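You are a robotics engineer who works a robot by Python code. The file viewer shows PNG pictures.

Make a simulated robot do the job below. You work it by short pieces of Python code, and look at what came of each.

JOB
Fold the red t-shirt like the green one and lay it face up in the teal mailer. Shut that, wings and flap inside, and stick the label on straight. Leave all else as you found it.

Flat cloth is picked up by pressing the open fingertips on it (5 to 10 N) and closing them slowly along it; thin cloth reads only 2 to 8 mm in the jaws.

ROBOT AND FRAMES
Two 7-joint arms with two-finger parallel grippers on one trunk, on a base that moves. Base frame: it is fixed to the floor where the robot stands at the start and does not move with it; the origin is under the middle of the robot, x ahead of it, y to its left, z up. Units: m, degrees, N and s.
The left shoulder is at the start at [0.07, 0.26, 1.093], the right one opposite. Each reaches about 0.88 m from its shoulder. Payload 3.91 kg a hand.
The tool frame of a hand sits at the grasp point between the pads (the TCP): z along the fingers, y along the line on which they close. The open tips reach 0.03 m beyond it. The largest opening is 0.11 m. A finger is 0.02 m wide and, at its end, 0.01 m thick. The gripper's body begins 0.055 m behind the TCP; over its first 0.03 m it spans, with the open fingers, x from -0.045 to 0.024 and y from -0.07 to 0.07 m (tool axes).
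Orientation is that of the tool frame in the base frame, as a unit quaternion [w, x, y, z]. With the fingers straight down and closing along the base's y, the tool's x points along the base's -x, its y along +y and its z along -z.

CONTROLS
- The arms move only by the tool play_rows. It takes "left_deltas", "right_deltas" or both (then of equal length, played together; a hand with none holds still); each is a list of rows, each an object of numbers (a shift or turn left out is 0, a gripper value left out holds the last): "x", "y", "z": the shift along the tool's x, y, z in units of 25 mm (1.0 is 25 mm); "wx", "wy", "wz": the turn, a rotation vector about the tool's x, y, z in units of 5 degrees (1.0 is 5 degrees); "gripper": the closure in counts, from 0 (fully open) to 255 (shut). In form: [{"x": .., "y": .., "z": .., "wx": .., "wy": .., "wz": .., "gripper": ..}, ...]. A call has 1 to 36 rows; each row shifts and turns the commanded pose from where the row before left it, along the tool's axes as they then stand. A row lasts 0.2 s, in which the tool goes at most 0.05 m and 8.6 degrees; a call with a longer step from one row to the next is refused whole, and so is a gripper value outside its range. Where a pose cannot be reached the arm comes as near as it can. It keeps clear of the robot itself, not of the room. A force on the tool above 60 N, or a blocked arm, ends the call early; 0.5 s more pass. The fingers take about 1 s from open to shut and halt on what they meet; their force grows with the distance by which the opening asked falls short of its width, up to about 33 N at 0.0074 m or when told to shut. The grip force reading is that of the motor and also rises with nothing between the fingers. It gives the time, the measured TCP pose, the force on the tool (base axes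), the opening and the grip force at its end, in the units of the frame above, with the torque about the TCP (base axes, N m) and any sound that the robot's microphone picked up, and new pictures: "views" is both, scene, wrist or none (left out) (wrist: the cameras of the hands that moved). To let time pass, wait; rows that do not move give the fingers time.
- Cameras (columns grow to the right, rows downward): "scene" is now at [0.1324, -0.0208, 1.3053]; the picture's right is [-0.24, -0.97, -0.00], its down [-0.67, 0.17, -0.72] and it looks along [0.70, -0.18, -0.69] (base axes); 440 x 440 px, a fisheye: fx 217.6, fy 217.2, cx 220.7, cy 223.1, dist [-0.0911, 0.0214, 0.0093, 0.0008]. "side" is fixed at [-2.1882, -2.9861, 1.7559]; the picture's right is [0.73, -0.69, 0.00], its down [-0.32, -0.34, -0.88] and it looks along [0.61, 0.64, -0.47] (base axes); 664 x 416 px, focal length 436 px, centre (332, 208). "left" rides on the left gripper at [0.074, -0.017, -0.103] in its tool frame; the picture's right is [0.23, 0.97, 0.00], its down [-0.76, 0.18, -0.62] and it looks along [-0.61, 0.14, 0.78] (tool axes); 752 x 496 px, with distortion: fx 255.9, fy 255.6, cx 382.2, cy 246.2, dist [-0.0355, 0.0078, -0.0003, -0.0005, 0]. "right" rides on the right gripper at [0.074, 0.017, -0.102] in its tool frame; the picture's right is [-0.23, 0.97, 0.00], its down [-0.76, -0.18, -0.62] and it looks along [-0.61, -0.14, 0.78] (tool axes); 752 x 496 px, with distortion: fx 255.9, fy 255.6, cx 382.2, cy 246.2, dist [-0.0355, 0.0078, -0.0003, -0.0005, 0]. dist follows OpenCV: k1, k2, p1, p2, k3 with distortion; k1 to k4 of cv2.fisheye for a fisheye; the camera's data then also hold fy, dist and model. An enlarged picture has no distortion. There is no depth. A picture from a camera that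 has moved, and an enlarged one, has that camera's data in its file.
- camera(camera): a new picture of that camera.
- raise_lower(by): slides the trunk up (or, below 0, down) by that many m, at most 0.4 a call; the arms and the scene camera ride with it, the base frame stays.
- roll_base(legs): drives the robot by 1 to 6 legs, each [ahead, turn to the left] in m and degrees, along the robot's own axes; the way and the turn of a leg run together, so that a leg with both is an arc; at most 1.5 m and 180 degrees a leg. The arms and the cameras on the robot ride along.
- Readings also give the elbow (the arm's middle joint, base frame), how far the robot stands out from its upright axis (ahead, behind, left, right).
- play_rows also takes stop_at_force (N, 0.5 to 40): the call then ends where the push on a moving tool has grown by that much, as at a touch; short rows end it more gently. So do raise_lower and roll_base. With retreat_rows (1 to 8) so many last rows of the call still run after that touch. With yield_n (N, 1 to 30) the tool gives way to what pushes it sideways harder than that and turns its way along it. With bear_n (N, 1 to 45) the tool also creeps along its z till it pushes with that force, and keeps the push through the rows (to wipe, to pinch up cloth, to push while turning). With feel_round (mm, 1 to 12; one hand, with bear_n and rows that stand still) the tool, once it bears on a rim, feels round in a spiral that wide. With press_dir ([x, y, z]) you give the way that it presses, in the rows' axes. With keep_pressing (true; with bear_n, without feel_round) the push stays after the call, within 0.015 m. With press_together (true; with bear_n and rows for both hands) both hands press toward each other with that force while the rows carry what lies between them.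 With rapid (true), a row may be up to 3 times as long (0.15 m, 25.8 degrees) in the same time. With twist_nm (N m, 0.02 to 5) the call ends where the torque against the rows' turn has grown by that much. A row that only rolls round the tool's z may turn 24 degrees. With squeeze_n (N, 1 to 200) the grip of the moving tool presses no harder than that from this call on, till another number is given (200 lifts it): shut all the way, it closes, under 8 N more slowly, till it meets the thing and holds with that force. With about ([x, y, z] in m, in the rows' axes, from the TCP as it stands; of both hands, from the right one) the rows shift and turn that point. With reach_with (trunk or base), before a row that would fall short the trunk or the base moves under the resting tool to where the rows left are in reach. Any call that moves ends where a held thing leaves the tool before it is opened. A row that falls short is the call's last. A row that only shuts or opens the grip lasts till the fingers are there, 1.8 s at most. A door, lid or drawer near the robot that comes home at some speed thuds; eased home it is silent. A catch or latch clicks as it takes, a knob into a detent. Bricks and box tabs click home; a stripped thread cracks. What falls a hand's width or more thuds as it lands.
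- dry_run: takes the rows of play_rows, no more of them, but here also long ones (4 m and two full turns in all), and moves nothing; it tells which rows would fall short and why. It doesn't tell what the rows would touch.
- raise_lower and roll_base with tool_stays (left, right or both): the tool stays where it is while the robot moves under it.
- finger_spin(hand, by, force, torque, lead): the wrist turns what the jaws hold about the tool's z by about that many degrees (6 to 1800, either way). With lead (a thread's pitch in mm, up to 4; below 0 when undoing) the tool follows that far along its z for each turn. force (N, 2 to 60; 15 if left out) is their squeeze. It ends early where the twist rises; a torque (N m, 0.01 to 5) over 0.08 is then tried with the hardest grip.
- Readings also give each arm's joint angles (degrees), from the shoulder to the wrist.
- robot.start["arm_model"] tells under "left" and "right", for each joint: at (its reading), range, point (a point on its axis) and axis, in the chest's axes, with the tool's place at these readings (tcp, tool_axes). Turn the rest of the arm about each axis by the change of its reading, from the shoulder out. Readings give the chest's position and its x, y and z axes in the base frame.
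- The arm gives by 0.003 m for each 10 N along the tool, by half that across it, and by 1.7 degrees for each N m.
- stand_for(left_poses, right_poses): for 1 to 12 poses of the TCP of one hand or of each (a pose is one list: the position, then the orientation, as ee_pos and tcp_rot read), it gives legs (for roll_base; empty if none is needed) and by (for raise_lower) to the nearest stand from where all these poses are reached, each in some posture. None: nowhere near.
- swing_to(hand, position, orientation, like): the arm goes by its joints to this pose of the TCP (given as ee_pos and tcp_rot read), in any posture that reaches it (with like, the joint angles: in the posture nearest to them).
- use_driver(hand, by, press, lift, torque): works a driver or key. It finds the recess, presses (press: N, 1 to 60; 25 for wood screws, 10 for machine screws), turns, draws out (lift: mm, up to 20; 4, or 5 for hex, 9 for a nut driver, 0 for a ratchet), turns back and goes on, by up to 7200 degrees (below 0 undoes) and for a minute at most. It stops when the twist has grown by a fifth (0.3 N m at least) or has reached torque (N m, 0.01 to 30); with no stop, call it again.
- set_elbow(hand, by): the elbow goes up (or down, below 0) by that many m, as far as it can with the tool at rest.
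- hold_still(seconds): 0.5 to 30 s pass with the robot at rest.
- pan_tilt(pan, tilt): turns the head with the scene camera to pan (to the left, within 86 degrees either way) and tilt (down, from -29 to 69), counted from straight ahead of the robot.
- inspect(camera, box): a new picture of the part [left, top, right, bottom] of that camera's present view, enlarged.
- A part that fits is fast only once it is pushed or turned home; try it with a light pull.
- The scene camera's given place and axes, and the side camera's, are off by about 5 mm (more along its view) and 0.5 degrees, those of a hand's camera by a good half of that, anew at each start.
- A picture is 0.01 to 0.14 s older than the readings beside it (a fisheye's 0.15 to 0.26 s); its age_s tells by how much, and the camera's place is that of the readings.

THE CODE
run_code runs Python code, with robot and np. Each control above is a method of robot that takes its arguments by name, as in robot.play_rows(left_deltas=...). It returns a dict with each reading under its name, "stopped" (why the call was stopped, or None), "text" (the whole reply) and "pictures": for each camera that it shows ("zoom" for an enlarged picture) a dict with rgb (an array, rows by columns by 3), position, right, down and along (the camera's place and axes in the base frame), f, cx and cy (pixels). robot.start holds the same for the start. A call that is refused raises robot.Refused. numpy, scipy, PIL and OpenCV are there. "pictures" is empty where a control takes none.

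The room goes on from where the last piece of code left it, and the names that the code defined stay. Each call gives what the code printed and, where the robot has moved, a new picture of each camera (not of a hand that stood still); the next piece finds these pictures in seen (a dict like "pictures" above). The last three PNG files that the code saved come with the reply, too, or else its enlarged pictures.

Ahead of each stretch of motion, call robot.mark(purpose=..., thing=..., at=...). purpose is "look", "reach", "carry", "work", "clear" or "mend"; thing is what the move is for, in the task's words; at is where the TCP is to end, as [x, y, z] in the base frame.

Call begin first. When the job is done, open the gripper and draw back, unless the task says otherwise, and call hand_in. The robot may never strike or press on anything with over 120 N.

Request:
begin()

```text
The code runs in /workdir/runs/start0.
clock: 0.0
left_ee_pos: [0.3806, 0.0695, 0.9968]
left_tcp_rot: [0.0, 0.0, 1.0, 0.001]
left_ft_force: [0.0, 0.0, 0.0]
left_ft_torque: [0.0, 0.0, 0.0]
left_finger_gap: 0.1101
left_finger_force: 0.1
left_joint angles: [144.9, 5.5, -123.7, 124.9, -37.8, 31.6, -152.4]
left_elbow: [0.302, 0.271, 1.393]
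right_ee_pos: [0.426, -0.3342, 1.0135]
right_tcp_rot: [0.0, 0.001, 1.0, 0.0]
right_ft_force: [0.0, 0.0, 0.0]
right_ft_torque: [0.0, 0.0, 0.0]
right_finger_gap: 0.1101
right_finger_force: 0.0
right_joint angles: [141.8, 45.6, -125.4, 122.9, -75.5, 31.1, 160.3]
right_elbow: [0.259, -0.513, 1.304]
trunk travel left (down, up): [-0.603, 0.337]
robot x, y, heading: [0.002, -0.0028, 0.1]
stands out: [0.48, 0.28, 0.35, 0.59]
chest position: [0.0002, -0.0001, 1.0927]
chest axes: [[1.0, 0.0, -0.0001], [0.0, 1.0, 0.0001], [0.0001, -0.0001, 1.0]]
head pan, tilt: [-14.1, 43.9]
at 0 s; pictures: scene, right, left, side
```

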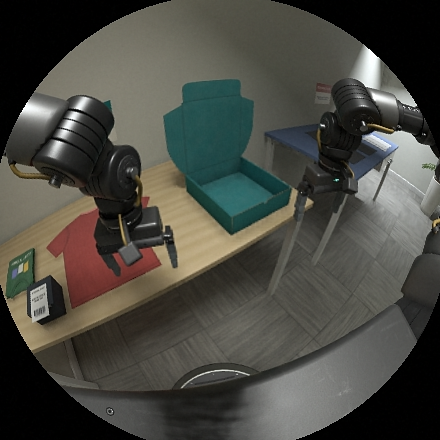

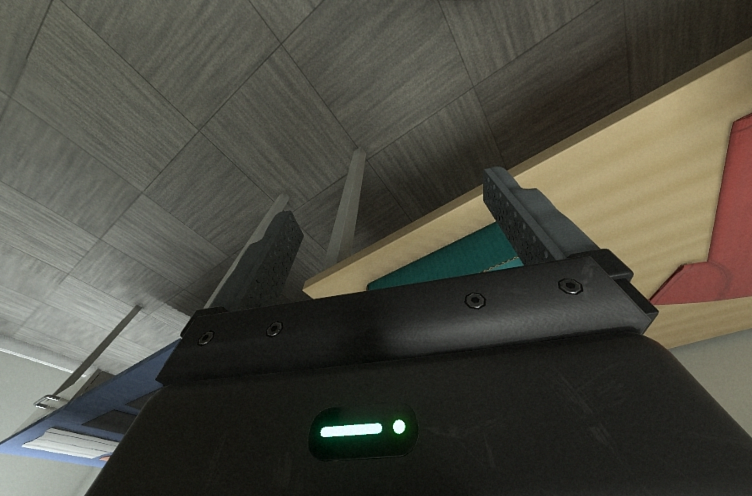

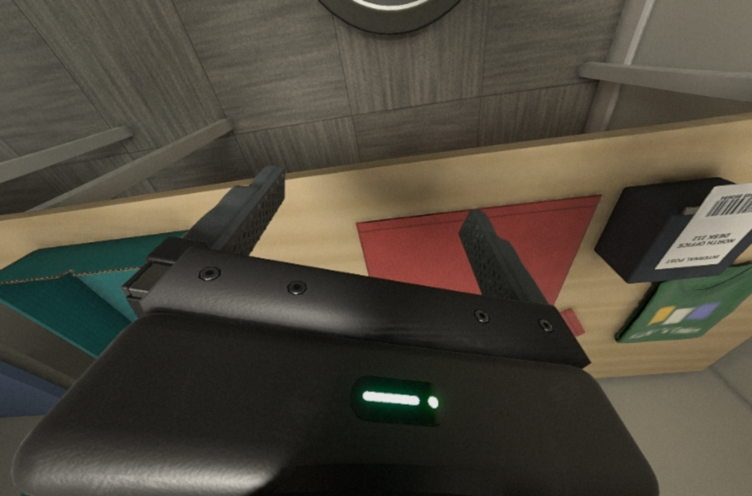

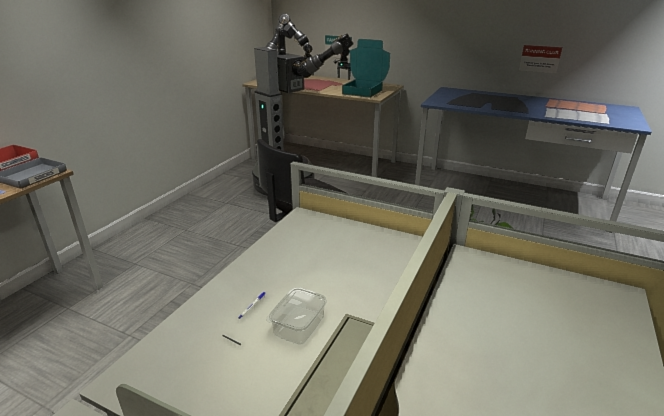

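```python
import numpy as np, cv2, json
from PIL import Image
print(robot.start.keys())
for k,v in robot.start.items():
    if k not in('pictures','text'): print(k, v)
for k,p in robot.start['pictures'].items():
    print(k,{a:(b if a!='rgb' else b.shape) for a,b in p.items()})
r=robot.inspect(camera='scene',box=[0,190,180,370]); Image.fromarray(r['pictures']['zoom']['rgb']).save('a.png'); print(r['text'])
r=robot.inspect(camera='scene',box=[150,70,330,250]); Image.fromarray(r['pictures']['zoom']['rgb']).save('b.png')
r=robot.inspect(camera='side',box=[235,10,415,130]); Image.fromarray(r['pictures']['zoom']['rgb']).save('c.png')
```

```text
dict_keys(['stopped', 'text', 'clock', 'left_ee_pos', 'left_tcp_rot', 'left_ft_force', 'left_ft_torque', 'left_finger_gap', 'left_finger_force', 'left_joint angles', 'left_elbow', 'right_ee_pos', 'right_tcp_rot', 'right_ft_force', 'right_ft_torque', 'right_finger_gap', 'right_finger_force', 'right_joint angles', 'right_elbow', 'trunk travel left (down, up)', 'robot x, y, heading', 'stands out', 'chest position', 'chest axes', 'head pan, tilt', 'pictures', 'arm_model'])
stopped None
clock 0.0
left_ee_pos [0.3806, 0.0695, 0.9968]
left_tcp_rot [0.0, 0.0, 1.0, 0.001]
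left_ft_force [0.0, 0.0, 0.0]
left_ft_torque [0.0, 0.0, 0.0]
left_finger_gap 0.1101
left_finger_force 0.1
left_joint angles [144.9, 5.5, -123.7, 124.9, -37.8, 31.6, -152.4]
left_elbow [0.302, 0.271, 1.393]
right_ee_pos [0.426, -0.3342, 1.0135]
right_tcp_rot [0.0, 0.001, 1.0, 0.0]
right_ft_force [0.0, 0.0, 0.0]
right_ft_torque [0.0, 0.0, 0.0]
right_finger_gap 0.1101
right_finger_force 0.0
right_joint angles [141.8, 45.6, -125.4, 122.9, -75.5, 31.1, 160.3]
right_elbow [0.259, -0.513, 1.304]
trunk travel left (down, up) [-0.603, 0.337]
robot x, y, heading [0.002, -0.0028, 0.1]
stands out [0.48, 0.28, 0.35, 0.59]
chest position [0.0002, -0.0001, 1.0927]
chest axes [[1.0, 0.0, -0.0001], [0.0, 1.0, 0.0001], [0.0001, -0.0001, 1.0]]
head pan, tilt [-14.1, 43.9]
arm_model {'left': {'at': [144.91, 5.51, -123.69, 124.91, -37.79, 31.58, -152.38], 'range': [[-66.0, 170.0], [-23.0, 147.0], [-147.0, 147.0], [2.0, 144.0], [-84.0, 84.0], [-115.0, 115.0], [-172.0, 172.0]], 'point': [[0.0699, 0.1879, 0.0001], [0.0699, 0.2603, 0.0], [0.1348, 0.2712, 0.0925], [0.3018, 0.271, 0.3004], [0.3444, 0.0883, 0.1603], [0.3804, 0.0696, 0.0942], [0.3803, 0.0696, 0.0392]], 'axis': [[0.0, -1.0, 0.0001], [-0.8183, 0.0001, 0.5747], [-0.5721, -0.0961, -0.8145], [0.6502, 0.5521, -0.5219], [-0.7552, 0.3951, -0.523], [0.4633, 0.8862, 0.0005], [0.0005, -0.0008, 1.0]], 'slides': [False, False, False, False, False, False, False], 'tcp': [0.3803, 0.0697, -0.0958], 'tool_axes': [[-1.0, -0.0003, 0.0005], [-0.0003, 1.0, 0.0008], [-0.0005, 0.0008, -1.0]]}, 'right': {'at': [141.79, 45.62, -125.37, 122.91, -75.47, 31.08, 160.35], 'range': [[-66.0, 170.0], [-23.0, 147.0], [-147.0, 147.0], [2.0, 144.0], [-84.0, 84.0], [-115.0, 115.0], [-172.0, 172.0]], 'point': [[0.0699, -0.1876, 0.0001], [0.0699, -0.26, 0.0001], [0.119,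 -0.3411, 0.0625], [0.2588, -0.5127, 0.2112], [0.3881, -0.3205, 0.1774], [0.4257, -0.334, 0.111], [0.4257, -0.334, 0.056]], 'axis': [[0.0, -1.0, 0.0001], [0.7859, -0.0001, -0.6184], [0.4325, -0.7146, 0.5498], [-0.385, 0.4049, 0.8293], [0.8061, -0.29, 0.5159], [0.3384, 0.941, 0.0002], [-0.0004, 0.0004, -1.0]], 'slides': [False, False, False, False, False, False, False], 'tcp': [0.4257, -0.3339, -0.079], 'tool_axes': [[-1.0, 0.0022, 0.0004], [0.0022, 1.0, 0.0004], [-0.0004, 0.0004, -1.0]]}}
scene {'position': array([ 0.1324, -0.0208,  1.3053]), 'right': array([-2.438e-01, -9.698e-01, -1.000e-04]), 'down': array([-0.6732,  0.1693, -0.7198]), 'along': array([ 0.6981, -0.1755, -0.6941]), 'f': 217.6, 'cx': 220.7, 'cy': 223.1, 'fy': 217.2, 'dist': array([-0.0911,  0.0214,  0.0093,  0.0008]), 'model': 'fisheye', 'age_s': 0.165, 'rgb': (440, 440, 3)}
right {'position': array([ 0.3521, -0.3162,  1.1164]), 'right': array([2.290e-01, 9.734e-01, 9.000e-04]), 'down': array([ 0.7614, -0.1798,  0.6229]), 'along': array([ 0.6065, -0.142 , -0.7823]), 'f': 255.9, 'cx': 382.2, 'cy': 246.2, 'fy': 255.6, 'dist': array([-0.0355,  0.0078, -0.0003, -0.0005,  0.    ]), 'model': 'radial', 'age_s': 0.08, 'rgb': (496, 752, 3)}
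left {'position': array([0.3071, 0.052 , 1.0996]), 'right': array([-0.2281,  0.9737,  0.0014]), 'down': array([0.7615, 0.1774, 0.6234]), 'along': array([ 0.6067,  0.1433, -0.7819]), 'f': 255.9, 'cx': 382.2, 'cy': 246.2, 'fy': 255.6, 'dist': array([-0.0355,  0.0078, -0.0003, -0.0005,  0.    ]), 'model': 'radial', 'age_s': 0.074, 'rgb': (496, 752, 3)}
side {'position': array([-2.1882, -2.9861,  1.7559]), 'right': array([ 0.7283, -0.6853,  0.    ]), 'down': array([-0.3203, -0.3404, -0.884 ]), 'along': array([ 0.6058,  0.6438, -0.4674]), 'f': 436.4, 'cx': 332.0, 'cy': 208.0, 'age_s': 0.065, 'rgb': (416, 664, 3)}
0.83 times; it has an f, cx and cy of its own
at 0 s; pictures: a.png, b.png, c.png
```

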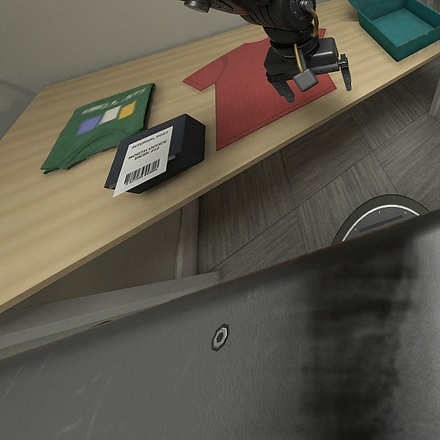

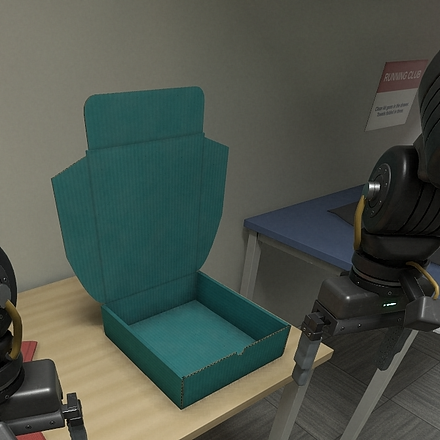

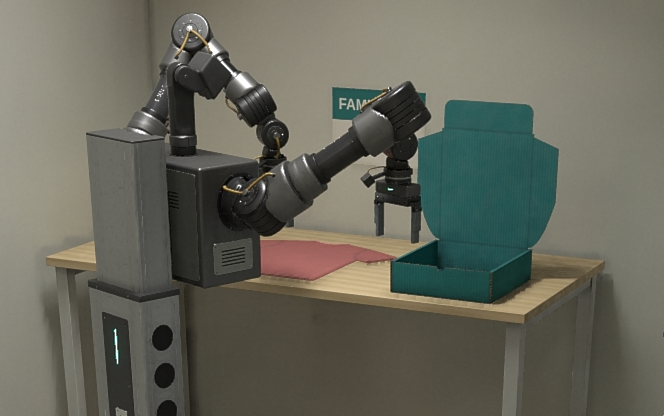

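```python
def zoom(cam,box,name=None):
    r=robot.inspect(camera=cam,box=box); p=r['pictures']['zoom']
    if name: Image.fromarray(p['rgb']).save(name)
    return p
zA=zoom('scene',[0,240,70,330],'a.png')
zB=zoom('left',[590,160,750,360],'b.png')
zC=zoom('scene',[40,195,175,320],'c.png')
print({k:v for k,v in zA.items() if k!='rgb'}, zA['rgb'].shape, zB['rgb'].shape)
```

```text
{'position': array([ 0.1324, -0.0208,  1.3053]), 'right': array([-2.438e-01, -9.698e-01, -1.000e-04]), 'down': array([-0.6732,  0.1693, -0.7198]), 'along': array([ 0.6981, -0.1755, -0.6941]), 'f': 215.1, 'cx': 461.1, 'cy': -21.5, 'age_s': 0.165} (440, 440, 3) (497, 752, 3)
at 0 s; pictures: a.png, b.png, c.png
```

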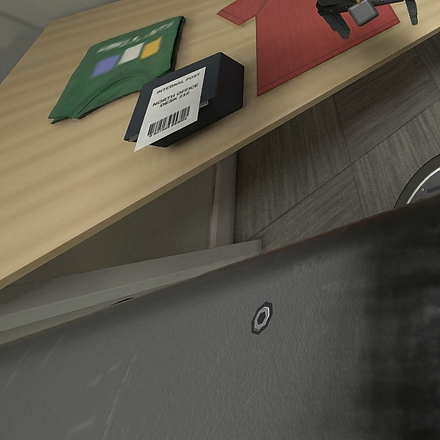

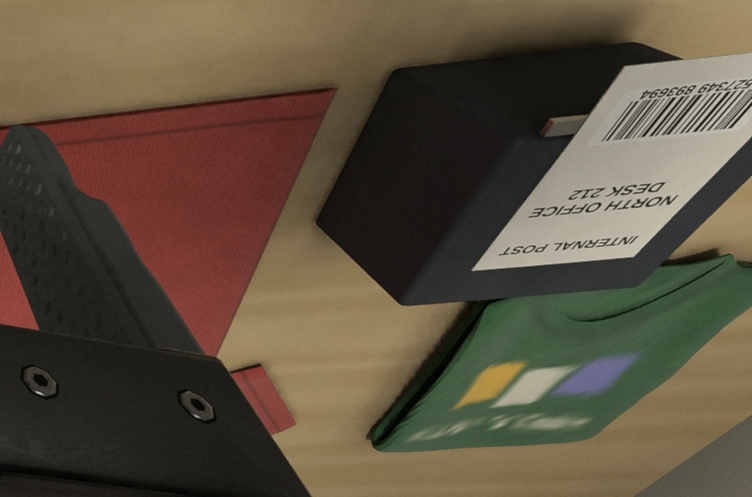

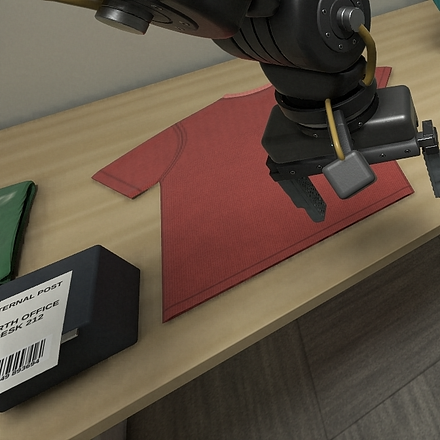

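```python
from scipy.spatial.transform import Rotation as Rot
from scipy.optimize import least_squares
np.set_printoptions(precision=4,suppress=True,linewidth=150)
def Rc(p): return np.array([p['right'],p['down'],p['along']]).T
def Kof(p): return np.array([[p['f'],0,p['cx']],[0,p.get('fy',p['f']),p['cy']],[0,0,1.]])
def ray(p,uv):
    uv=np.array(uv,float).reshape(-1,1,2); m=p.get('model')
    if m=='fisheye': n=cv2.fisheye.undistortPoints(uv,Kof(p),np.array(p['dist'],float).reshape(4,1))
    elif m=='radial': n=cv2.undistortPointsIter(uv,Kof(p),np.array(p['dist'],float),None,None,(3,100,1e-9))
    else: n=cv2.undistortPoints(uv,Kof(p),None)
    n=n.reshape(-1,2); d=np.c_[n,np.ones(len(n))]@Rc(p).T
    d/=np.linalg.norm(d,axis=1)[:,None]
    return d
def proj(p,X):
    X=np.array(X,float).reshape(-1,3); c=(X-p['position'])@Rc(p); m=p.get('model')
    if m=='fisheye':
        r=np.hypot(c[:,0],c[:,1]); th=np.arctan2(r,c[:,2]); k=p['dist']
        td=th*(1+k[0]*th**2+k[1]*th**4+k[2]*th**6+k[3]*th**8); s=td/np.maximum(r,1e-9)
        x=c[:,0]*s;y=c[:,1]*s
    else:
        z=np.where(c[:,2]>1e-3,c[:,2],np.nan)
        x=c[:,0]/z;y=c[:,1]/z
        if m=='radial':
            k1,k2,p1,p2,k3=p['dist']; r2=x*x+y*y; f=1+k1*r2+k2*r2**2+k3*r2**3
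            x,y=x*f+2*p1*x*y+p2*(r2+2*x*x), y*f+p1*(r2+2*y*y)+2*p2*x*y
    return np.c_[p['f']*x+p['cx'],p.get('fy',p['f'])*y+p['cy']]
def onz(p,uv,z):
    d=ray(p,uv); t=(z-p['position'][2])/d[:,2]; return p['position']+d*t[:,None]
def tri(*obs):
    A=np.zeros((3,3));b=np.zeros(3);L=[]
    for p,uv in obs:
        d=ray(p,uv)[0];M=np.eye(3)-np.outer(d,d);A+=M;b+=M@p['position'];L.append((M,p['position']))
    X=np.linalg.solve(A,b); return X,[round(float(np.linalg.norm(M@(X-o))),4) for M,o in L]
S0=robot.start['pictures']
print('hem L',tri((zC,(163,322)),(zB,(337,88))))
print('hem R',tri((zC,(414,193)),(S0['left'],(357,223))))
print('sleeve',tri((zC,(133,198)),(zB,(261,364))))
print('sleeve',tri((zC,(91,178)),(zB,(296,424))))
print('table corner',tri((S0['scene'],(313,203)),(S0['right'],(303,287)),))
print('label',tri((zA,(206,67)),(zB,(473,269))), tri((zA,(153,91)),(zB,(635,257))), tri((zA,(197,121)),(zB,(625,66))))
```

```text
hem L (array([0.3862, 0.3576, 0.8124]), [0.0009, 0.0009])
hem R (array([0.5173, 0.0627, 0.7879]), [0.0019, 0.0019])
sleeve (array([0.5918, 0.4723, 0.8152]), [0.0017, 0.0017])
sleeve (array([0.6559, 0.5593, 0.8122]), [0.0007, 0.0007])
table corner (array([ 0.6462, -0.5264,  0.8138]), [0.002, 0.002])
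label (array([0.4362, 0.4265, 0.8806]), [0.0007, 0.0007]) (array([0.4112, 0.5004, 0.8776]), [0.0009, 0.0009]) (array([0.3343, 0.3919, 0.8765]), [0.0001, 0.0001])
at 0 s; pictures: none, as the robot has not moved
```

```python
def ortho(p,z,c,ang,ext,res=0.002,grid=0.1,name=None):
    # c centre xy, ang: heading (deg) of picture's up; ext=(half width, half height)
    a=np.radians(ang); up=np.array([np.cos(a),np.sin(a)]); rt=np.array([np.sin(a),-np.cos(a)])
    W=int(2*ext[0]/res);H=int(2*ext[1]/res)
    u,v=np.meshgrid((np.arange(W)-W/2)*res,(H/2-np.arange(H))*res)
    XY=np.array(c)[:2]+u[...,None]*rt+v[...,None]*up
    uv=proj(p,np.c_[XY.reshape(-1,2),np.full(W*H,z)]); uv=np.nan_to_num(uv,nan=-1e4).astype(np.float32)
    im=cv2.remap(p['rgb'],uv[:,0].reshape(H,W),uv[:,1].reshape(H,W),cv2.INTER_CUBIC)
    if name: Image.fromarray(im).save(name)
    return im
im=ortho(S0['scene'],0.81,(0.65,0.15),0,(0.9,0.6),name='a.png')
print(onz(S0['scene'],[(313,203),(33,353),(178,280),(250,241)],0.81))
print(onz(S0['left'],[(752,113),(0,212),(400,162)],0.81))
print(onz(S0['right'],[(752,53),(303,287),(500,176)],0.81))
zD=zoom('scene',[175,145,305,245],'b.png')
zE=zoom('side',[325,30,405,110],'c.png')
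```

```text
[[ 0.653  -0.5311  0.81  ]
 [ 0.2364  0.5137  0.81  ]
 [ 0.4453  0.0183  0.81  ]
 [ 0.5323 -0.2135  0.81  ]]
[[ 0.2681  0.4446  0.81  ]
 [ 0.5917 -0.4114  0.81  ]
 [ 0.4065  0.0968  0.81  ]]
[[ 0.4373  0.0369  0.81  ]
 [ 0.6471 -0.5286  0.81  ]
 [ 0.5132 -0.2004  0.81  ]]
at 0 s; pictures: a.png, b.png, c.png
```

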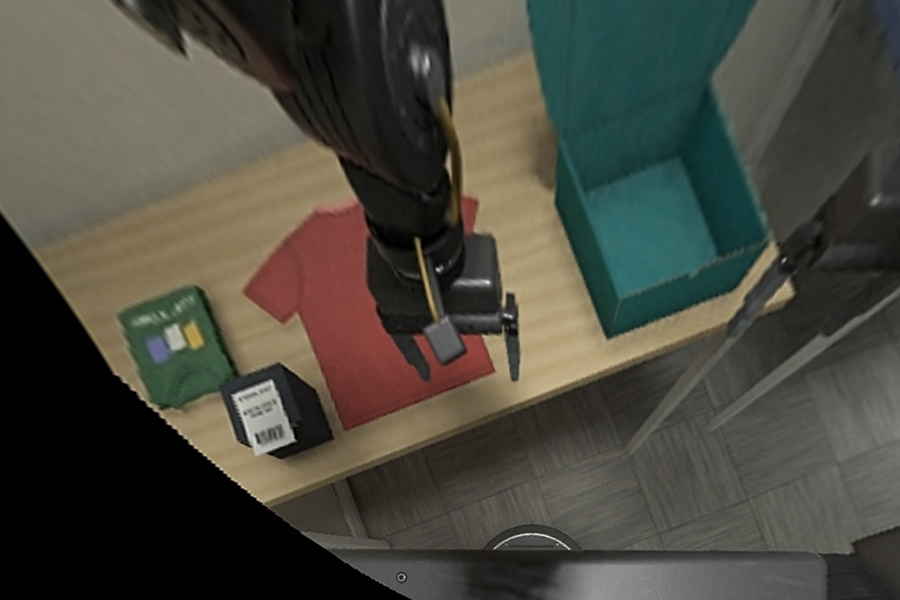

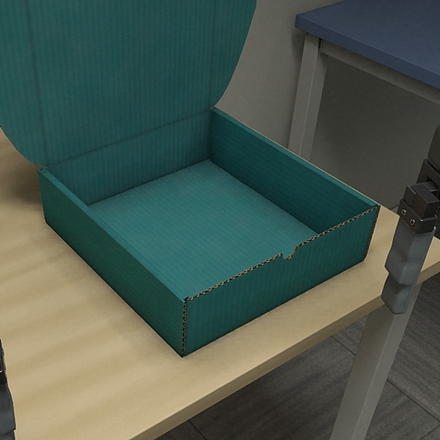

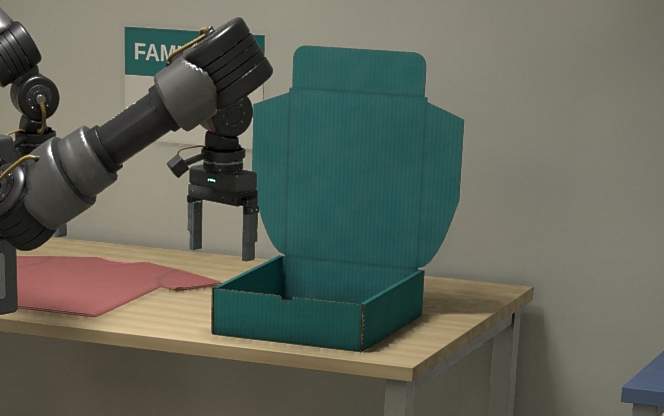

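```python
zG=zoom('scene',[5,248,36,298],'a.png'); print(zG['f'])
zG2=zoom('left',[612,262,750,346],'b.png'); print(zG2['f'])
zS=zoom('side',[235,10,365,205],'c.png'); print(zS['f'])
```

```text
655.3
1297.4
930.9
at 0 s; pictures: a.png, b.png, c.png
```

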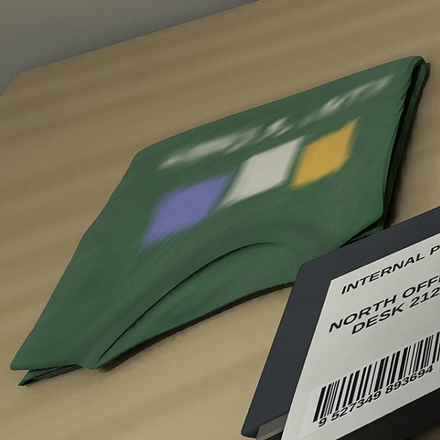

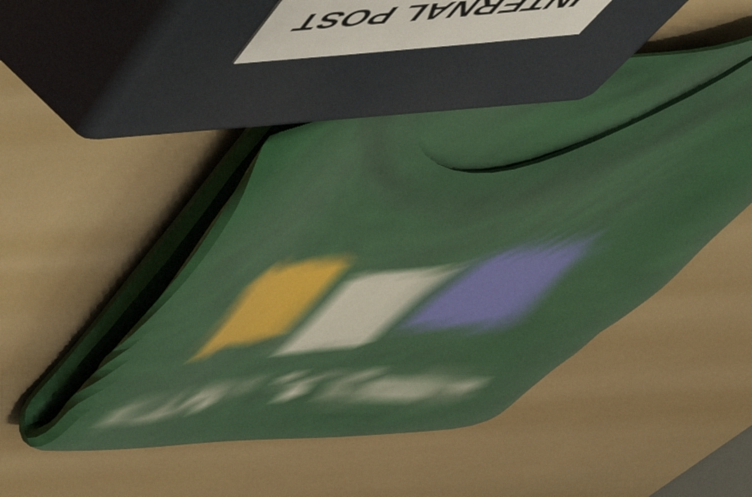

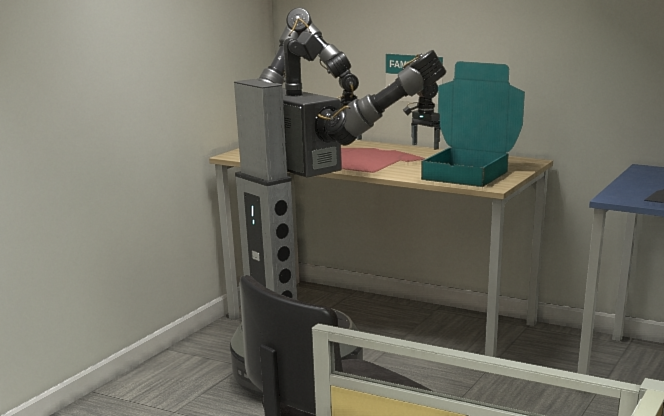

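```python
TH=np.radians(21.3); RT=Rot.from_euler('z',TH).as_matrix()
def T(X): return np.array(X,float)@RT      # base->table axes
def B(X): return np.array(X,float)@RT.T    # table->base
print('green far right',T(tri((zG,(420,57)),(zG2,(35,447)))[0]))
print('green far left',T(tri((zG,(138,152)),(zG2,(490,423)))[0]))
print('green',T(onz(zG,[(420,57),(138,152),(10,368),(385,215),(240,244),(230,300)],0.832)))
print('green low',T(onz(zG,[(19,384),(430,65)],0.818)))
print('red',T(onz(zC,[(163,322),(414,193),(133,198),(91,178),(160,181),(180,121),(222,98),(392,67)],0.812)))
for n,a,b in [('FL top',(186,299),(212,287)),('FL bot',(182,356),(212,334)),('FR top',(379,206),(362,303)),('FR bot',(364,260),(362,350)),('BL top',(38,172),(280,256)),('BR top',(213,108),(423,270)),('notch',(288,257),(287,298))]:
    X,e=tri((zD,a),(zE,b)); print(n,T(X),e)
print(T(onz(zD,[(182,356),(364,260),(46,223)],0.811)))
zF=zoom('scene',[150,70,330,250])
for n,a,b in [('wing L tip',(51,177),(254,104)),('wing R tip',(228,147),(464,120)),('lid TL',(87,153),(290,91)),('lid TR',(204,135),(426,98)),('lid BL',(105,303),(287,254)),('lid BR',(196,270),(419,267))]:
    X,e=tri((zF,a),(zE,b)); print(n,T(X),e)
print('label',T([[0.4362, 0.4265, 0.8806],[0.4112, 0.5004, 0.8776],[0.3343, 0.3919, 0.8765]]))
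im=ortho(zG,0.83,B([0.76,0.45,0]),21.3,(0.2,0.2),res=0.0006,name='a.png')
im=ortho(zC,0.812,B([0.72,0.03,0]),21.3,(0.4,0.3),res=0.001,name='b.png')
```

```text
green far right [0.8361 0.3449 0.8285]
green far left [0.8435 0.5107 0.8276]
green [[0.8317 0.3419 0.832 ]
 [0.8366 0.5053 0.832 ]
 [0.6594 0.5072 0.832 ]
 [0.6562 0.3373 0.832 ]
 [0.6871 0.4163 0.832 ]
 [0.6375 0.4093 0.832 ]]
green low [[0.6581 0.5148 0.818 ]
 [0.8357 0.3451 0.818 ]]
red [[ 0.4911  0.1936  0.812 ]
 [ 0.4882 -0.128   0.812 ]
 [ 0.7295  0.227   0.812 ]
 [ 0.8155  0.2829  0.812 ]
 [ 0.7442  0.1927  0.812 ]
 [ 0.8876  0.16    0.812 ]
 [ 0.9164  0.0891  0.812 ]
 [ 0.8192 -0.2233  0.812 ]]
FL top [ 0.473  -0.3662  0.8985] [0.0109, 0.0109]
FL bot [ 0.474  -0.366   0.8191] [0.0107, 0.0107]
FR top [ 0.4753 -0.6405  0.8948] [0.0122, 0.0122]
FR bot [ 0.4758 -0.6426  0.8169] [0.0127, 0.0127]
BL top [ 0.7677 -0.3679  0.8924] [0.0148, 0.0148]
BR top [ 0.7716 -0.6435  0.8923] [0.0127, 0.0127]
notch [ 0.4755 -0.5027  0.8887] [0.0146, 0.0146]
[[ 0.4699 -0.3601  0.811 ]
 [ 0.4679 -0.6318  0.811 ]
 [ 0.7536 -0.3593  0.811 ]]
wing L tip [ 0.7792 -0.3119  1.1493] [0.0131, 0.0131]
wing R tip [ 0.7767 -0.7049  1.1482] [0.012, 0.012]
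lid TL [ 0.7786 -0.3813  1.1753] [0.0129, 0.0129]
lid TR [ 0.7753 -0.635   1.178 ] [0.0139, 0.0139]
lid BL [ 0.7708 -0.3803  0.896 ] [0.0151, 0.0151]
lid BR [ 0.7714 -0.636   0.8971] [0.0124, 0.0124]
label [[0.5613 0.2389 0.8806]
 [0.5649 0.3168 0.8776]
 [0.4538 0.2437 0.8765]]
at 0 s; pictures: a.png, b.png
```

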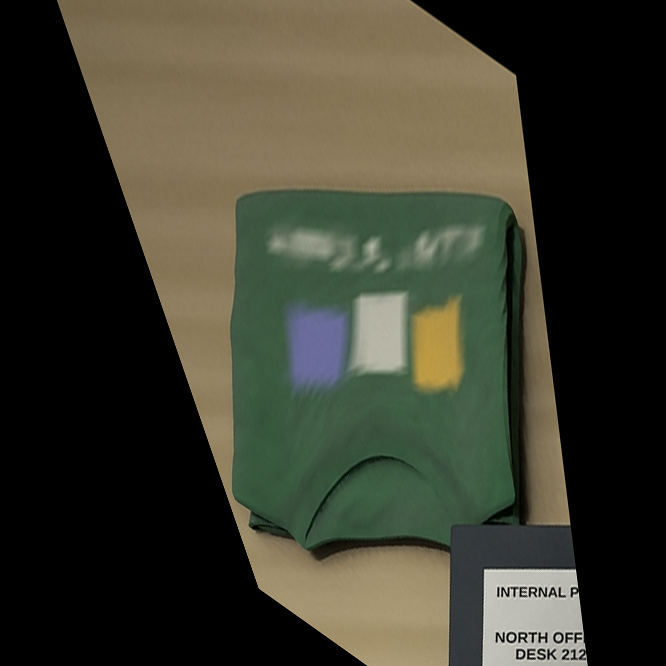

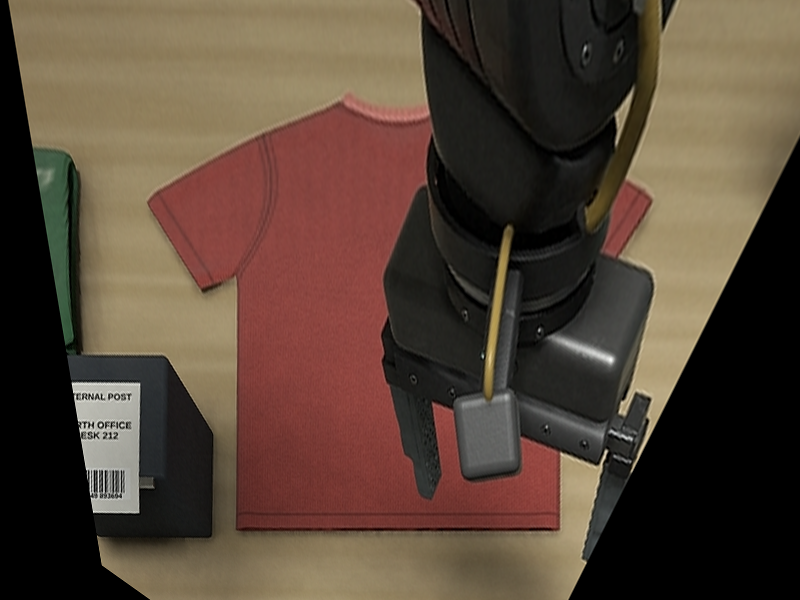

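```python
AM=robot.start['arm_model']
def fk(h,q,full=False):
    m=AM[h]; R=np.eye(3); t=np.zeros(3); pts=[]; axs=[]
    for i in range(7):
        p=np.array(m['point'][i]); a=np.array(m['axis'][i]); a=a/np.linalg.norm(a)
        pts.append(R@p+t); axs.append(R@a)
        Ri=Rot.from_rotvec(a*np.radians(q[i]-m['at'][i])).as_matrix()
        t=t+R@(p-Ri@p); R=R@Ri
    P=R@np.array(m['tcp'])+t; Rt=R@np.array(m['tool_axes']).T
    return (P,Rt,np.array(pts),np.array(axs)) if full else (P,Rt)
def ik(h,P,R,q0,it=80,marg=3):
    rg=np.array(AM[h]['range']); lo=rg[:,0]+marg; hi=rg[:,1]-marg; q=np.clip(np.array(q0,float),lo,hi)
    mid=(lo+hi)/2; half=(hi-lo)/2
    for k in range(it):
        p,r,pts,axs=fk(h,q,True)
        e=np.r_[P-p,0.3*Rot.from_matrix(R@r.T).as_rotvec()]
        if np.linalg.norm(e)<2e-4 and k>3: break
        J=np.r_[np.cross(axs,p-pts).T,0.3*axs.T]
        w=np.ones(7)
        for _ in range(3):
            Jw=J*w; dq=w*(Jw.T@np.linalg.solve(Jw@Jw.T+2e-4*np.eye(6),e))
            bad=((q>=hi-1e-6)&(dq>0))|((q<=lo+1e-6)&(dq<0))
            if not bad.any(): break
            w[bad]=0
        dq=np.degrees(dq); dq*=min(1,15/max(1e-9,abs(dq).max())); q=np.clip(q+dq,lo,hi)
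    p,r=fk(h,q); return q,np.linalg.norm(P-p),np.degrees(np.linalg.norm(Rot.from_matrix(R@r.T).as_rotvec()))
print(fk('left',AM['left']['at']))
# chest from the side camera: its right face is at y=-w
zS2=zoom('side',[250,45,320,100],'a.png')
print(onz(S0['scene'],[(250,372),(400,322),(60,392)],1.15))
for y in(-0.12,-0.15,-0.18):
    d=ray(zS,[(341,98),(341,170),(308,177),(308,103)]); t=(y-zS['position'][1])/d[:,1]; print(y,(zS['position']+d*t[:,None]).round(3).tolist())
```

```text
(array([ 0.3803,  0.0697, -0.0958]), array([[-1.    , -0.0003, -0.0005],
       [-0.0003,  1.    ,  0.0008],
       [ 0.0005,  0.0008, -1.    ]]))
[[ 0.1402 -0.0436  1.15  ]
 [ 0.1144 -0.1931  1.15  ]
 [ 0.1325  0.1104  1.15  ]]
-0.12 [[0.198, -0.12, 1.189], [0.187, -0.12, 0.919], [0.022, -0.12, 0.918], [0.038, -0.12, 1.188]]
-0.15 [[0.173, -0.15, 1.195], [0.162, -0.15, 0.928], [-0.001, -0.15, 0.927], [0.014, -0.15, 1.194]]
-0.18 [[0.148, -0.18, 1.201], [0.137, -0.18, 0.936], [-0.024, -0.18, 0.935], [-0.009, -0.18, 1.2]]
at 0 s; pictures: a.png
```

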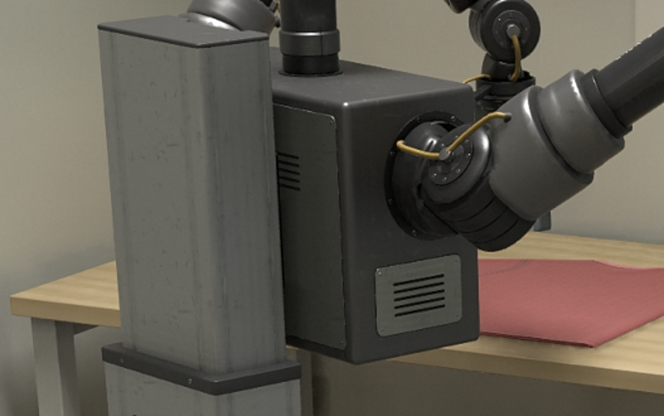

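```python
RD=np.diag([-1.,1,-1]); ZT=0.811
def rx(a): return Rot.from_euler('x',a,degrees=True).as_matrix()
def ry(a): return Rot.from_euler('y',a,degrees=True).as_matrix()
def rz(a): return Rot.from_euler('z',a,degrees=True).as_matrix()
def tip(p,R): return (np.array(p,float)-0.03*R[:,2],R)     # pose (table axes) with the fingertips at p
# rx(+a)@RD : body leans to -v ; ry(+a)@RD : body leans to +u
def reach(h,pose,st,q0=None):
    # st=(u,v,heading rel. table, chest z)
    Rb=rz(st[2]); P=Rb.T@(pose[0]-np.array([st[0],st[1],st[3]])); R=Rb.T@pose[1]
    return ik(h,P,R,AM[h]['at'] if q0 is None else q0)
print((rx(35)@RD)[:,2],(ry(35)@RD)[:,2])
tests={'left':[tip((0.81,0.25,ZT),RD),tip((0.81,0.116,ZT+0.11),rx(15)@RD),tip((0.81,-0.01,ZT+.01),rx(35)@RD),
               tip((0.515,-0.11,ZT),RD),tip((0.515,0.0,ZT+.01),rx(-35)@RD),tip((0.885,0.095,ZT),RD),tip((0.52,0.095,ZT+.02),ry(-35)@RD)]}
for st in [(0.22,0.032,0,1.093),(0.25,0.032,0,1.093),(0.25,0.032,0,1.16),(0.22,0.032,-10,1.093)]:
    print(st)
    for p in tests['left']:
        q,e,a=reach('left',p,st); print('  ',p[0].round(2),q.round(0),round(e,4),round(a,1))
```

```text
[ 0.      0.5736 -0.8192] [-0.5736  0.     -0.8192]
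(0.22, 0.032, 0, 1.093)
   [0.81 0.25 0.84] [ 122.    9. -144.  104.  -40.   14. -169.] 0.0619 14.1
   [0.81 0.11 0.95] [ 132.  -13. -144.   89.  -42.   40. -169.] 0.0389 7.9
   [ 0.81 -0.03  0.85] [ 115.  -20. -132.   81.  -65.   27. -169.] 0.0934 19.3
   [ 0.52 -0.11  0.84] [  96.  -20.  -92.  105.  -81.    4. -145.] 0.0205 3.5
   [0.52 0.02 0.85] [ 119.   -1. -138.  141.   -3.  -28. -159.] 0.0007 0.1
   [0.88 0.1  0.84] [ 115.   -7. -144.   76.  -34.   31. -169.] 0.0517 11.7
   [0.5  0.1  0.86] [ 115.  -20. -108.  141.  -81.  -12. -110.] 0.0612 8.7
(0.25, 0.032, 0, 1.093)
   [0.81 0.25 0.84] [ 123.   10. -144.  109.  -40.   13. -169.] 0.0529 12.0
   [0.81 0.11 0.95] [ 134.  -13. -144.   92.  -41.   41. -169.] 0.0258 5.1
   [ 0.81 -0.03  0.85] [ 113.  -20. -126.   82.  -72.   24. -169.] 0.0854 17.1
   [ 0.52 -0.11  0.84] [  95.  -20.  -91.  110.  -81.    3. -140.] 0.0288 4.8
   [0.52 0.02 0.85] [ 119.   -6. -139.  141.   -0.  -29. -157.] 0.0184 1.8
   [0.88 0.1  0.84] [ 117.   -7. -144.   81.  -34.   30. -169.] 0.0406 9.1
   [0.5  0.1  0.86] [ 115.  -20. -105.  141.  -81.   -8. -110.] 0.0772 11.4
(0.25, 0.032, 0, 1.16)
   [0.81 0.25 0.84] [ 114.    9. -144.  106.  -41.    6. -169.] 0.0548 12.8
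   [0.81 0.11 0.95] [ 126.  -13. -144.   91.  -43.   34. -169.] 0.0224 4.6
   [ 0.81 -0.03  0.85] [ 104.  -20. -126.   79.  -75.   16. -169.] 0.0891 17.2
   [ 0.52 -0.11  0.84] [  85.  -20.  -97.  106.  -81.   -7. -144.] 0.0282 5.3
   [0.52 0.02 0.85] [  99.    1. -134.  140.  -14.  -41. -164.] 0.0 0.0
   [0.88 0.1  0.84] [ 109.   -8. -144.   79.  -35.   24. -169.] 0.0453 10.3
   [0.5  0.1  0.86] [ 102.  -20. -120.  141.  -81.  -27. -109.] 0.0696 12.4
(0.22, 0.032, -10, 1.093)
   [0.81 0.25 0.84] [ 123.   23. -144.  114.  -48.    8. -169.] 0.0571 12.7
   [0.81 0.11 0.95] [ 132.   -1. -144.   98.  -49.   35. -169.] 0.0308 6.2
   [ 0.81 -0.03  0.85] [ 115.  -20. -144.   78.  -61.   37. -169.] 0.0549 12.1
   [ 0.52 -0.11  0.84] [ 115.  -20. -109.  112.  -56.   12. -129.] 0.0001 0.0
   [0.52 0.02 0.85] [ 118.    4. -144.  141.   -1.  -28. -159.] 0.0341 3.4
   [0.88 0.1  0.84] [ 117.    5. -144.   86.  -39.   25. -169.] 0.0447 10.3
   [0.5  0.1  0.86] [ 114.  -20. -111.  141.  -81.   -6. -100.] 0.0807 10.8
at 0 s; pictures: none, as the robot has not moved
```

```python
def rotm(a,th):
    K=np.array([[0,-a[2],a[1]],[a[2],0,-a[0]],[-a[1],a[0],0]]); 
    return np.eye(3)+np.sin(th)[:,None,None]*K+(1-np.cos(th))[:,None,None]*(K@K)
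def fkv(h,Q):
    m=AM[h]; n=len(Q); R=np.tile(np.eye(3),(n,1,1)); t=np.zeros((n,3)); pts=np.zeros((n,7,3)); axs=np.zeros((n,7,3))
    for i in range(7):
        p=np.array(m['point'][i]); a=np.array(m['axis'][i]); a=a/np.linalg.norm(a)
        pts[:,i]=R@p+t; axs[:,i]=R@a
        Ri=rotm(a,np.radians(Q[:,i]-m['at'][i])); t=t+np.einsum('nij,nj->ni',R,p-Ri@p); R=R@Ri
    return R@np.array(m['tcp'])+t,R@np.array(m['tool_axes']).T,pts,axs
def ikv(h,P,R,Q0=None,n=120,it=60,marg=3,seed=0):
    rg=np.array(AM[h]['range']); lo=rg[:,0]+marg; hi=rg[:,1]-marg
    Q=np.random.default_rng(seed).uniform(lo,hi,(n,7)) if Q0 is None else np.clip(np.array(Q0,float).reshape(-1,7),lo,hi)
    for k in range(it):
        p,r,pts,axs=fkv(h,Q)
        e=np.c_[P-p,0.3*Rot.from_matrix(R@r.transpose(0,2,1)).as_rotvec()]
        J=np.concatenate([np.cross(axs,p[:,None]-pts),0.3*axs],2).transpose(0,2,1)
        w=np.ones_like(Q)
        for _ in range(2):
            Jw=J*w[:,None]; dq=np.einsum('nij,ni->nj',Jw,np.linalg.solve(Jw@Jw.transpose(0,2,1)+2e-4*np.eye(6),e[...,None])[...,0])
            w[((Q>=hi-1e-6)&(dq>0))|((Q<=lo+1e-6)&(dq<0))]=0
        dq=np.degrees(dq); dq*=np.minimum(1,20/np.maximum(1e-9,abs(dq).max(1)))[:,None]; Q=np.clip(Q+dq,lo,hi)
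    p,r,pts,axs=fkv(h,Q); e=np.linalg.norm(np.c_[P-p,0.3*Rot.from_matrix(R@r.transpose(0,2,1)).as_rotvec()],axis=1)
    mg=np.minimum(Q-rg[:,0],rg[:,1]-Q).min(1)
    return Q,e,mg,pts
def best(h,pose,st,**k):
    Rb=rz(st[2]); P=Rb.T@(pose[0]-np.array([st[0],st[1],st[3]])); R=Rb.T@pose[1]
    Q,e,mg,pts=ikv(h,P,R,**k); ok=e<0.001
    if not ok.any(): i=e.argmin(); return 'NO %.3f %s'%(e[i],Q[i].round(0))
    i=np.where(ok,mg,-1).argmax(); return 'ok n=%d marg %.0f %s elbow z %.2f..%.2f best %.2f'%(ok.sum(),mg[i],Q[i].round(0),pts[ok,3,2].min(),pts[ok,3,2].max(),pts[i,3,2])
RF=rz(180)@RD
for st in [(0.22,0.032,0,1.093),(0.22,0.032,0,1.2)]:
  for nm,R0 in(('near',RD),('far',RF)):
    print(st,nm)
    for p in [tip((0.81,0.25,ZT),R0),tip((0.81,0.116,ZT+0.11),rx(15)@R0),tip((0.81,-0.01,ZT+.01),rx(35)@R0),
               tip((0.515,-0.11,ZT),R0),tip((0.515,0.0,ZT+.01),rx(-35)@R0),tip((0.885,0.095,ZT),R0),tip((0.52,0.095,ZT+.02),ry(-35)@R0)]:
        print('  ',p[0].round(2),best('left',p,st))
```

```text
(0.22, 0.032, 0, 1.093) near
   [0.81 0.25 0.84] ok n=15 marg 16 [ 110.   19. -128.   86.  -60.   21.  156.] elbow z 0.05..0.14 best 0.11
   [0.81 0.11 0.95] ok n=12 marg 7 [ 119.  -11. -130.   65.  -77.   40.  156.] elbow z 0.15..0.16 best 0.16
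   [ 0.81 -0.03  0.85] NO 0.102 [  59.  -20.  -48.   47.    7. -112.   30.]
   [ 0.52 -0.11  0.84] NO 0.027 [  96.  -20.  -92.  105.  -81.    4. -145.]
   [0.52 0.02 0.85] ok n=17 marg 3 [ 117.    1. -135.  141.   -7.  -28. -158.] elbow z 0.15..0.17 best 0.15
   [0.88 0.1  0.84] ok n=27 marg 12 [ 101.  -11. -134.   40.  -65.   41.  147.] elbow z -0.08..0.07 best 0.05
   [0.5  0.1  0.86] NO 0.076 [ 115.  -20. -108.  141.  -81.  -12. -110.]
(0.22, 0.032, 0, 1.093) far
   [0.81 0.25 0.84] ok n=19 marg 21 [ 109.   20. -126.   86.  -62.   20.  -25.] elbow z 0.05..0.14 best 0.10
   [0.81 0.11 0.95] ok n=17 marg 11 [ 120.  -12. -134.   67.  -73.   42.  -21.] elbow z 0.15..0.19 best 0.17
   [ 0.81 -0.03  0.85] NO 0.103 [  59.  -20.  -50.   48.   10. -112. -152.]
   [ 0.52 -0.11  0.84] NO 0.027 [ 96. -20. -92. 105. -81.   4.  35.]
   [0.52 0.02 0.85] ok n=32 marg 3 [ 118.   -0. -137.  141.   -5.  -28.   21.] elbow z 0.14..0.17 best 0.16
   [0.88 0.1  0.84] ok n=44 marg 12 [ 102.  -11. -135.   42.  -63.   42.  -31.] elbow z -0.00..0.07 best 0.05
   [0.5  0.1  0.86] NO 0.076 [ 115.  -20. -108.  141.  -81.  -12.   70.]
(0.22, 0.032, 0, 1.2) near
   [0.81 0.25 0.84] ok n=15 marg 18 [  98.   18. -129.   80.  -55.   13.  154.] elbow z -0.05..0.06 best 0.03
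   [0.81 0.11 0.95] ok n=12 marg 4 [ 104.   -9. -123.   63.  -80.   23.  157.] elbow z 0.07..0.11 best 0.07
   [ 0.81 -0.03  0.85] NO 0.066 [  51.  -20.  -54.   50.   10. -112.   33.]
   [ 0.52 -0.11  0.84] NO 0.028 [  79.  -20. -100.   97.  -81.  -11. -153.]
   [0.52 0.02 0.85] NO 0.011 [ 100.   -3. -144.  132.   -2.  -35. -169.]
   [0.88 0.1  0.84] ok n=47 marg 12 [ 62. -11.  -3.  29. -59. -93.  70.] elbow z -0.21..-0.02 best -0.15
   [0.5  0.1  0.86] NO 0.026 [ -16.  -13.  -21.  141.  -81. -112.   84.]
(0.22, 0.032, 0, 1.2) far
   [0.81 0.25 0.84] ok n=22 marg 24 [  95.   19. -123.   79.  -60.   11.  -29.] elbow z -0.05..0.06 best 0.02
   [0.81 0.11 0.95] ok n=17 marg 12 [ 109.  -11. -134.   68.  -68.   31.  -16.] elbow z 0.07..0.12 best 0.10
   [ 0.81 -0.03  0.85] NO 0.066 [  51.  -20.  -52.   51.    4. -112. -142.]
   [ 0.52 -0.11  0.84] NO 0.028 [  79.  -20. -100.   97.  -81.  -11.   27.]
   [0.52 0.02 0.85] ok n=34 marg 12 [ 56.  19. -83. 132. -70. -36.   5.] elbow z -0.24..0.03 best -0.20
   [0.88 0.1  0.84] ok n=73 marg 12 [  64.  -11.   -6.   25.  -61.  -89. -106.] elbow z -0.21..-0.02 best -0.14
   [0.5  0.1  0.86] NO 0.026 [ -16.  -13.  -21.  141.  -81. -112.  -96.]
at 0 s; pictures: none, as the robot has not moved
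```

```python
import itertools,time
SEEDS=np.array([[110,10,-125,85,-50,20,0],[100,-5,-110,110,-60,0,0],[80,20,-90,110,-60,-20,0],[110,30,-135,120,-10,0,0.]])
def feas(h,poses,sts,marg=8,it=40):
    # returns error (n stands, n poses)
    sts=np.array(sts,float); Rb=Rot.from_euler('z',sts[:,2:3],degrees=True).as_matrix(); out=[]
    for p,R in poses:
        P=np.einsum('nji,nj->ni',Rb,p-sts[:,[0,1,3]]); Rr=Rb.transpose(0,2,1)@R; k=len(SEEDS)
        Q,e,mg,_=ikv(h,np.repeat(P,k,0),np.repeat(Rr,k,0),Q0=np.tile(SEEDS,(len(sts),1)),marg=marg,it=it)
        out.append(e.reshape(-1,k).min(1))
    return np.array(out).T
sleeveL=[tip((0.81,0.25,ZT),RF),tip((0.81,0.116,ZT+0.11),rx(15)@RF),tip((0.81,-0.01,ZT+.01),rx(35)@RF)]
hemL=[tip((0.515,0.17,ZT),RF),tip((0.515,0.116,ZT+0.05),rx(15)@RF),tip((0.515,0.06,ZT+.01),rx(35)@RF)]
sts=list(itertools.product([0.12,0.17,0.22,0.27],[-0.15,-0.06,0.032,0.12,0.2],[-40,-25,-10,0,10,25,40],[1.1,1.2]))
t=time.time()
for nm,(hs,hh) in {'R sleeve':('right','left'),'L sleeve':('left','right')}.items():
    E=np.c_[feas(hs,sleeveL,sts),feas(hh,hemL,sts)]; o=np.argsort(E.max(1))
    print(nm,time.time()-t)
    for i in o[:14]: print('  ',sts[i],E[i].round(3))
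```

```text
R sleeve 2.8329710960388184
   (0.27, -0.15, 25, 1.1) [0.088 0.    0.    0.015 0.02  0.057]
   (0.27, 0.12, -10, 1.1) [0.097 0.    0.    0.067 0.    0.094]
   (0.27, -0.15, 40, 1.1) [0.004 0.    0.    0.    0.    0.1  ]
   (0.27, 0.032, 0, 1.1) [0.1   0.    0.    0.083 0.026 0.083]
   (0.22, -0.15, 25, 1.1) [0.101 0.    0.    0.    0.    0.055]
   (0.27, 0.032, 0, 1.2) [0.104 0.    0.    0.045 0.007 0.097]
   (0.22, -0.15, 40, 1.1) [0.022 0.    0.    0.    0.    0.105]
   (0.27, 0.12, -10, 1.2) [0.1   0.    0.    0.03  0.015 0.106]
   (0.27, -0.06, 10, 1.1) [0.108 0.    0.    0.076 0.047 0.064]
   (0.17, 0.032, 10, 1.1) [0.076 0.    0.    0.    0.    0.108]
   (0.12, 0.032, 10, 1.1) [0.098 0.    0.    0.    0.    0.109]
   (0.22, -0.06, 25, 1.1) [0.037 0.    0.    0.    0.    0.11 ]
   (0.22, -0.15, 25, 1.2) [0.11  0.    0.    0.    0.    0.069]
   (0.17, -0.06, 25, 1.1) [0.05  0.    0.    0.    0.    0.112]
L sleeve 5.649564504623413
   (0.27, 0.2, -40, 1.2) [0.    0.    0.043 0.081 0.    0.   ]
   (0.27, 0.2, -40, 1.1) [0.    0.    0.045 0.084 0.    0.   ]
   (0.22, 0.2, -40, 1.2) [0.    0.    0.059 0.084 0.    0.   ]
   (0.22, 0.12, -25, 1.2) [0.    0.    0.065 0.086 0.    0.   ]
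   (0.22, 0.2, -40, 1.1) [0.    0.    0.066 0.087 0.    0.   ]
   (0.17, 0.12, -25, 1.1) [0.    0.    0.084 0.087 0.    0.   ]
   (0.22, 0.12, -25, 1.1) [0.    0.    0.066 0.088 0.    0.   ]
   (0.17, 0.12, -25, 1.2) [0.    0.    0.089 0.086 0.    0.   ]
   (0.22, 0.032, -10, 1.2) [0.    0.    0.081 0.09  0.    0.   ]
   (0.27, 0.12, -25, 1.2) [0.    0.    0.045 0.091 0.001 0.   ]
   (0.17, 0.032, -10, 1.1) [0.    0.    0.091 0.084 0.    0.   ]
   (0.22, 0.032, -10, 1.1) [0.    0.    0.078 0.092 0.    0.   ]
   (0.17, 0.2, -40, 1.2) [0.    0.    0.076 0.093 0.003 0.   ]
   (0.27, 0.2, -25, 1.1) [0.    0.    0.093 0.038 0.003 0.012]
at 0 s; pictures: none, as the robot has not moved
```

```python
SEEDS=np.array([[110,10,-125,85,-50,20,0],[100,-5,-110,110,-60,0,0],[80,20,-90,110,-60,-20,0],[110,30,-135,120,-10,0,0.],[120,40,-130,120,20,0,0.],[50,20,-70,120,-60,-50,0.]])
sts=list(itertools.product([0.12,0.17,0.22,0.27],[-0.15,-0.06,0.032,0.12,0.2],[-40,-25,-10,0,10,25,40],[1.1,1.2,1.3]))
tl=[0,10,20,30,40]
for nm,(hs,hh) in {'R sleeve':('right','left'),'L sleeve':('left','right')}.items():
    E0=np.c_[feas(hs,[tip((0.81,0.25,ZT),RF),tip((0.81,0.116,ZT+0.11),RF)],sts,marg=5),feas(hh,[tip((0.515,0.17,ZT),RF)],sts,marg=5)]
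    ok=np.where(E0.max(1)<0.001)[0]; s2=[sts[i] for i in ok]; print(nm,len(ok))
    Es=feas(hs,[tip((0.81,-0.01,ZT+.01),rx(a)@RF) for a in tl],s2,marg=5)<0.001
    Eh=feas(hh,[tip((0.515,0.06,ZT+.01),rx(a)@RF) for a in tl],s2,marg=5)<0.001
    sc=np.minimum(Es.sum(1),Eh.sum(1))*10+Es.sum(1)+Eh.sum(1)
    for i in np.argsort(-sc)[:22]: print('  ',s2[i],Es[i].astype(int),Eh[i].astype(int))
```

```text
R sleeve 41
   (0.27, -0.15, 40, 1.1) [1 1 1 1 1] [1 1 0 0 0]
   (0.27, -0.06, 40, 1.3) [1 1 1 1 1] [1 0 0 0 0]
   (0.17, -0.06, 40, 1.1) [1 1 1 1 1] [0 0 0 0 0]
   (0.17, -0.06, 40, 1.2) [1 1 1 1 1] [0 0 0 0 0]
   (0.17, 0.12, 25, 1.1) [1 1 1 1 1] [0 0 0 0 0]
   (0.17, 0.12, 25, 1.3) [1 1 1 1 1] [0 0 0 0 0]
   (0.17, 0.032, 25, 1.1) [1 1 1 1 1] [0 0 0 0 0]
   (0.17, 0.032, 25, 1.2) [1 1 1 1 1] [0 0 0 0 0]
   (0.17, 0.2, 10, 1.3) [1 1 1 1 1] [0 0 0 0 0]
   (0.22, -0.06, 40, 1.1) [1 1 1 1 1] [0 0 0 0 0]
   (0.22, -0.06, 40, 1.2) [1 1 1 1 1] [0 0 0 0 0]
   (0.22, -0.06, 40, 1.3) [1 1 1 1 1] [0 0 0 0 0]
   (0.22, 0.032, 25, 1.1) [1 1 1 1 1] [0 0 0 0 0]
   (0.22, 0.032, 25, 1.2) [1 1 1 1 1] [0 0 0 0 0]
   (0.17, 0.2, 10, 1.1) [1 1 1 1 1] [0 0 0 0 0]
   (0.17, 0.2, 10, 1.2) [1 1 1 1 1] [0 0 0 0 0]
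   (0.22, 0.032, 40, 1.1) [1 1 1 1 1] [0 0 0 0 0]
   (0.22, 0.032, 25, 1.3) [1 1 1 1 1] [0 0 0 0 0]
   (0.22, 0.032, 40, 1.2) [1 1 1 1 1] [0 0 0 0 0]
   (0.22, 0.032, 40, 1.3) [1 1 1 1 1] [0 0 0 0 0]
   (0.22, 0.12, 25, 1.1) [1 1 1 1 1] [0 0 0 0 0]
   (0.22, 0.12, 25, 1.3) [1 1 1 1 1] [0 0 0 0 0]
L sleeve 18
   (0.17, 0.12, 0, 1.2) [0 0 0 0 0] [1 1 1 1 1]
   (0.17, 0.2, -10, 1.1) [0 0 0 0 0] [1 1 1 1 1]
   (0.17, 0.2, -10, 1.2) [0 0 0 0 0] [1 1 1 1 1]
   (0.17, 0.2, -10, 1.3) [0 0 0 0 0] [1 1 1 1 1]
   (0.22, 0.032, 10, 1.2) [0 0 0 0 0] [1 1 1 1 1]
   (0.22, 0.032, 10, 1.3) [0 0 0 0 0] [1 1 1 1 1]
   (0.22, 0.12, 0, 1.3) [0 0 0 0 0] [1 1 1 1 1]
   (0.22, 0.12, 0, 1.2) [0 0 0 0 0] [1 1 1 1 1]
   (0.27, 0.12, 0, 1.3) [0 0 0 0 0] [1 1 1 1 1]
   (0.22, 0.2, -10, 1.3) [0 0 0 0 0] [1 1 1 1 1]
   (0.22, 0.2, -10, 1.2) [0 0 0 0 0] [1 1 1 1 1]
   (0.27, 0.2, -10, 1.3) [0 0 0 0 0] [1 1 1 1 1]
   (0.22, 0.12, 0, 1.1) [0 0 0 0 0] [1 0 0 0 0]
   (0.22, 0.2, -10, 1.1) [0 0 0 0 0] [1 0 0 0 0]
   (0.27, 0.2, -10, 1.2) [0 0 0 0 0] [0 0 0 0 1]
   (0.22, 0.032, 10, 1.1) [0 0 0 0 0] [1 0 0 0 0]
   (0.27, 0.2, -10, 1.1) [0 0 0 0 0] [0 0 0 0 0]
   (0.27, 0.2, 0, 1.2) [0 0 0 0 0] [0 0 0 0 0]
at 0 s; pictures: none, as the robot has not moved
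```

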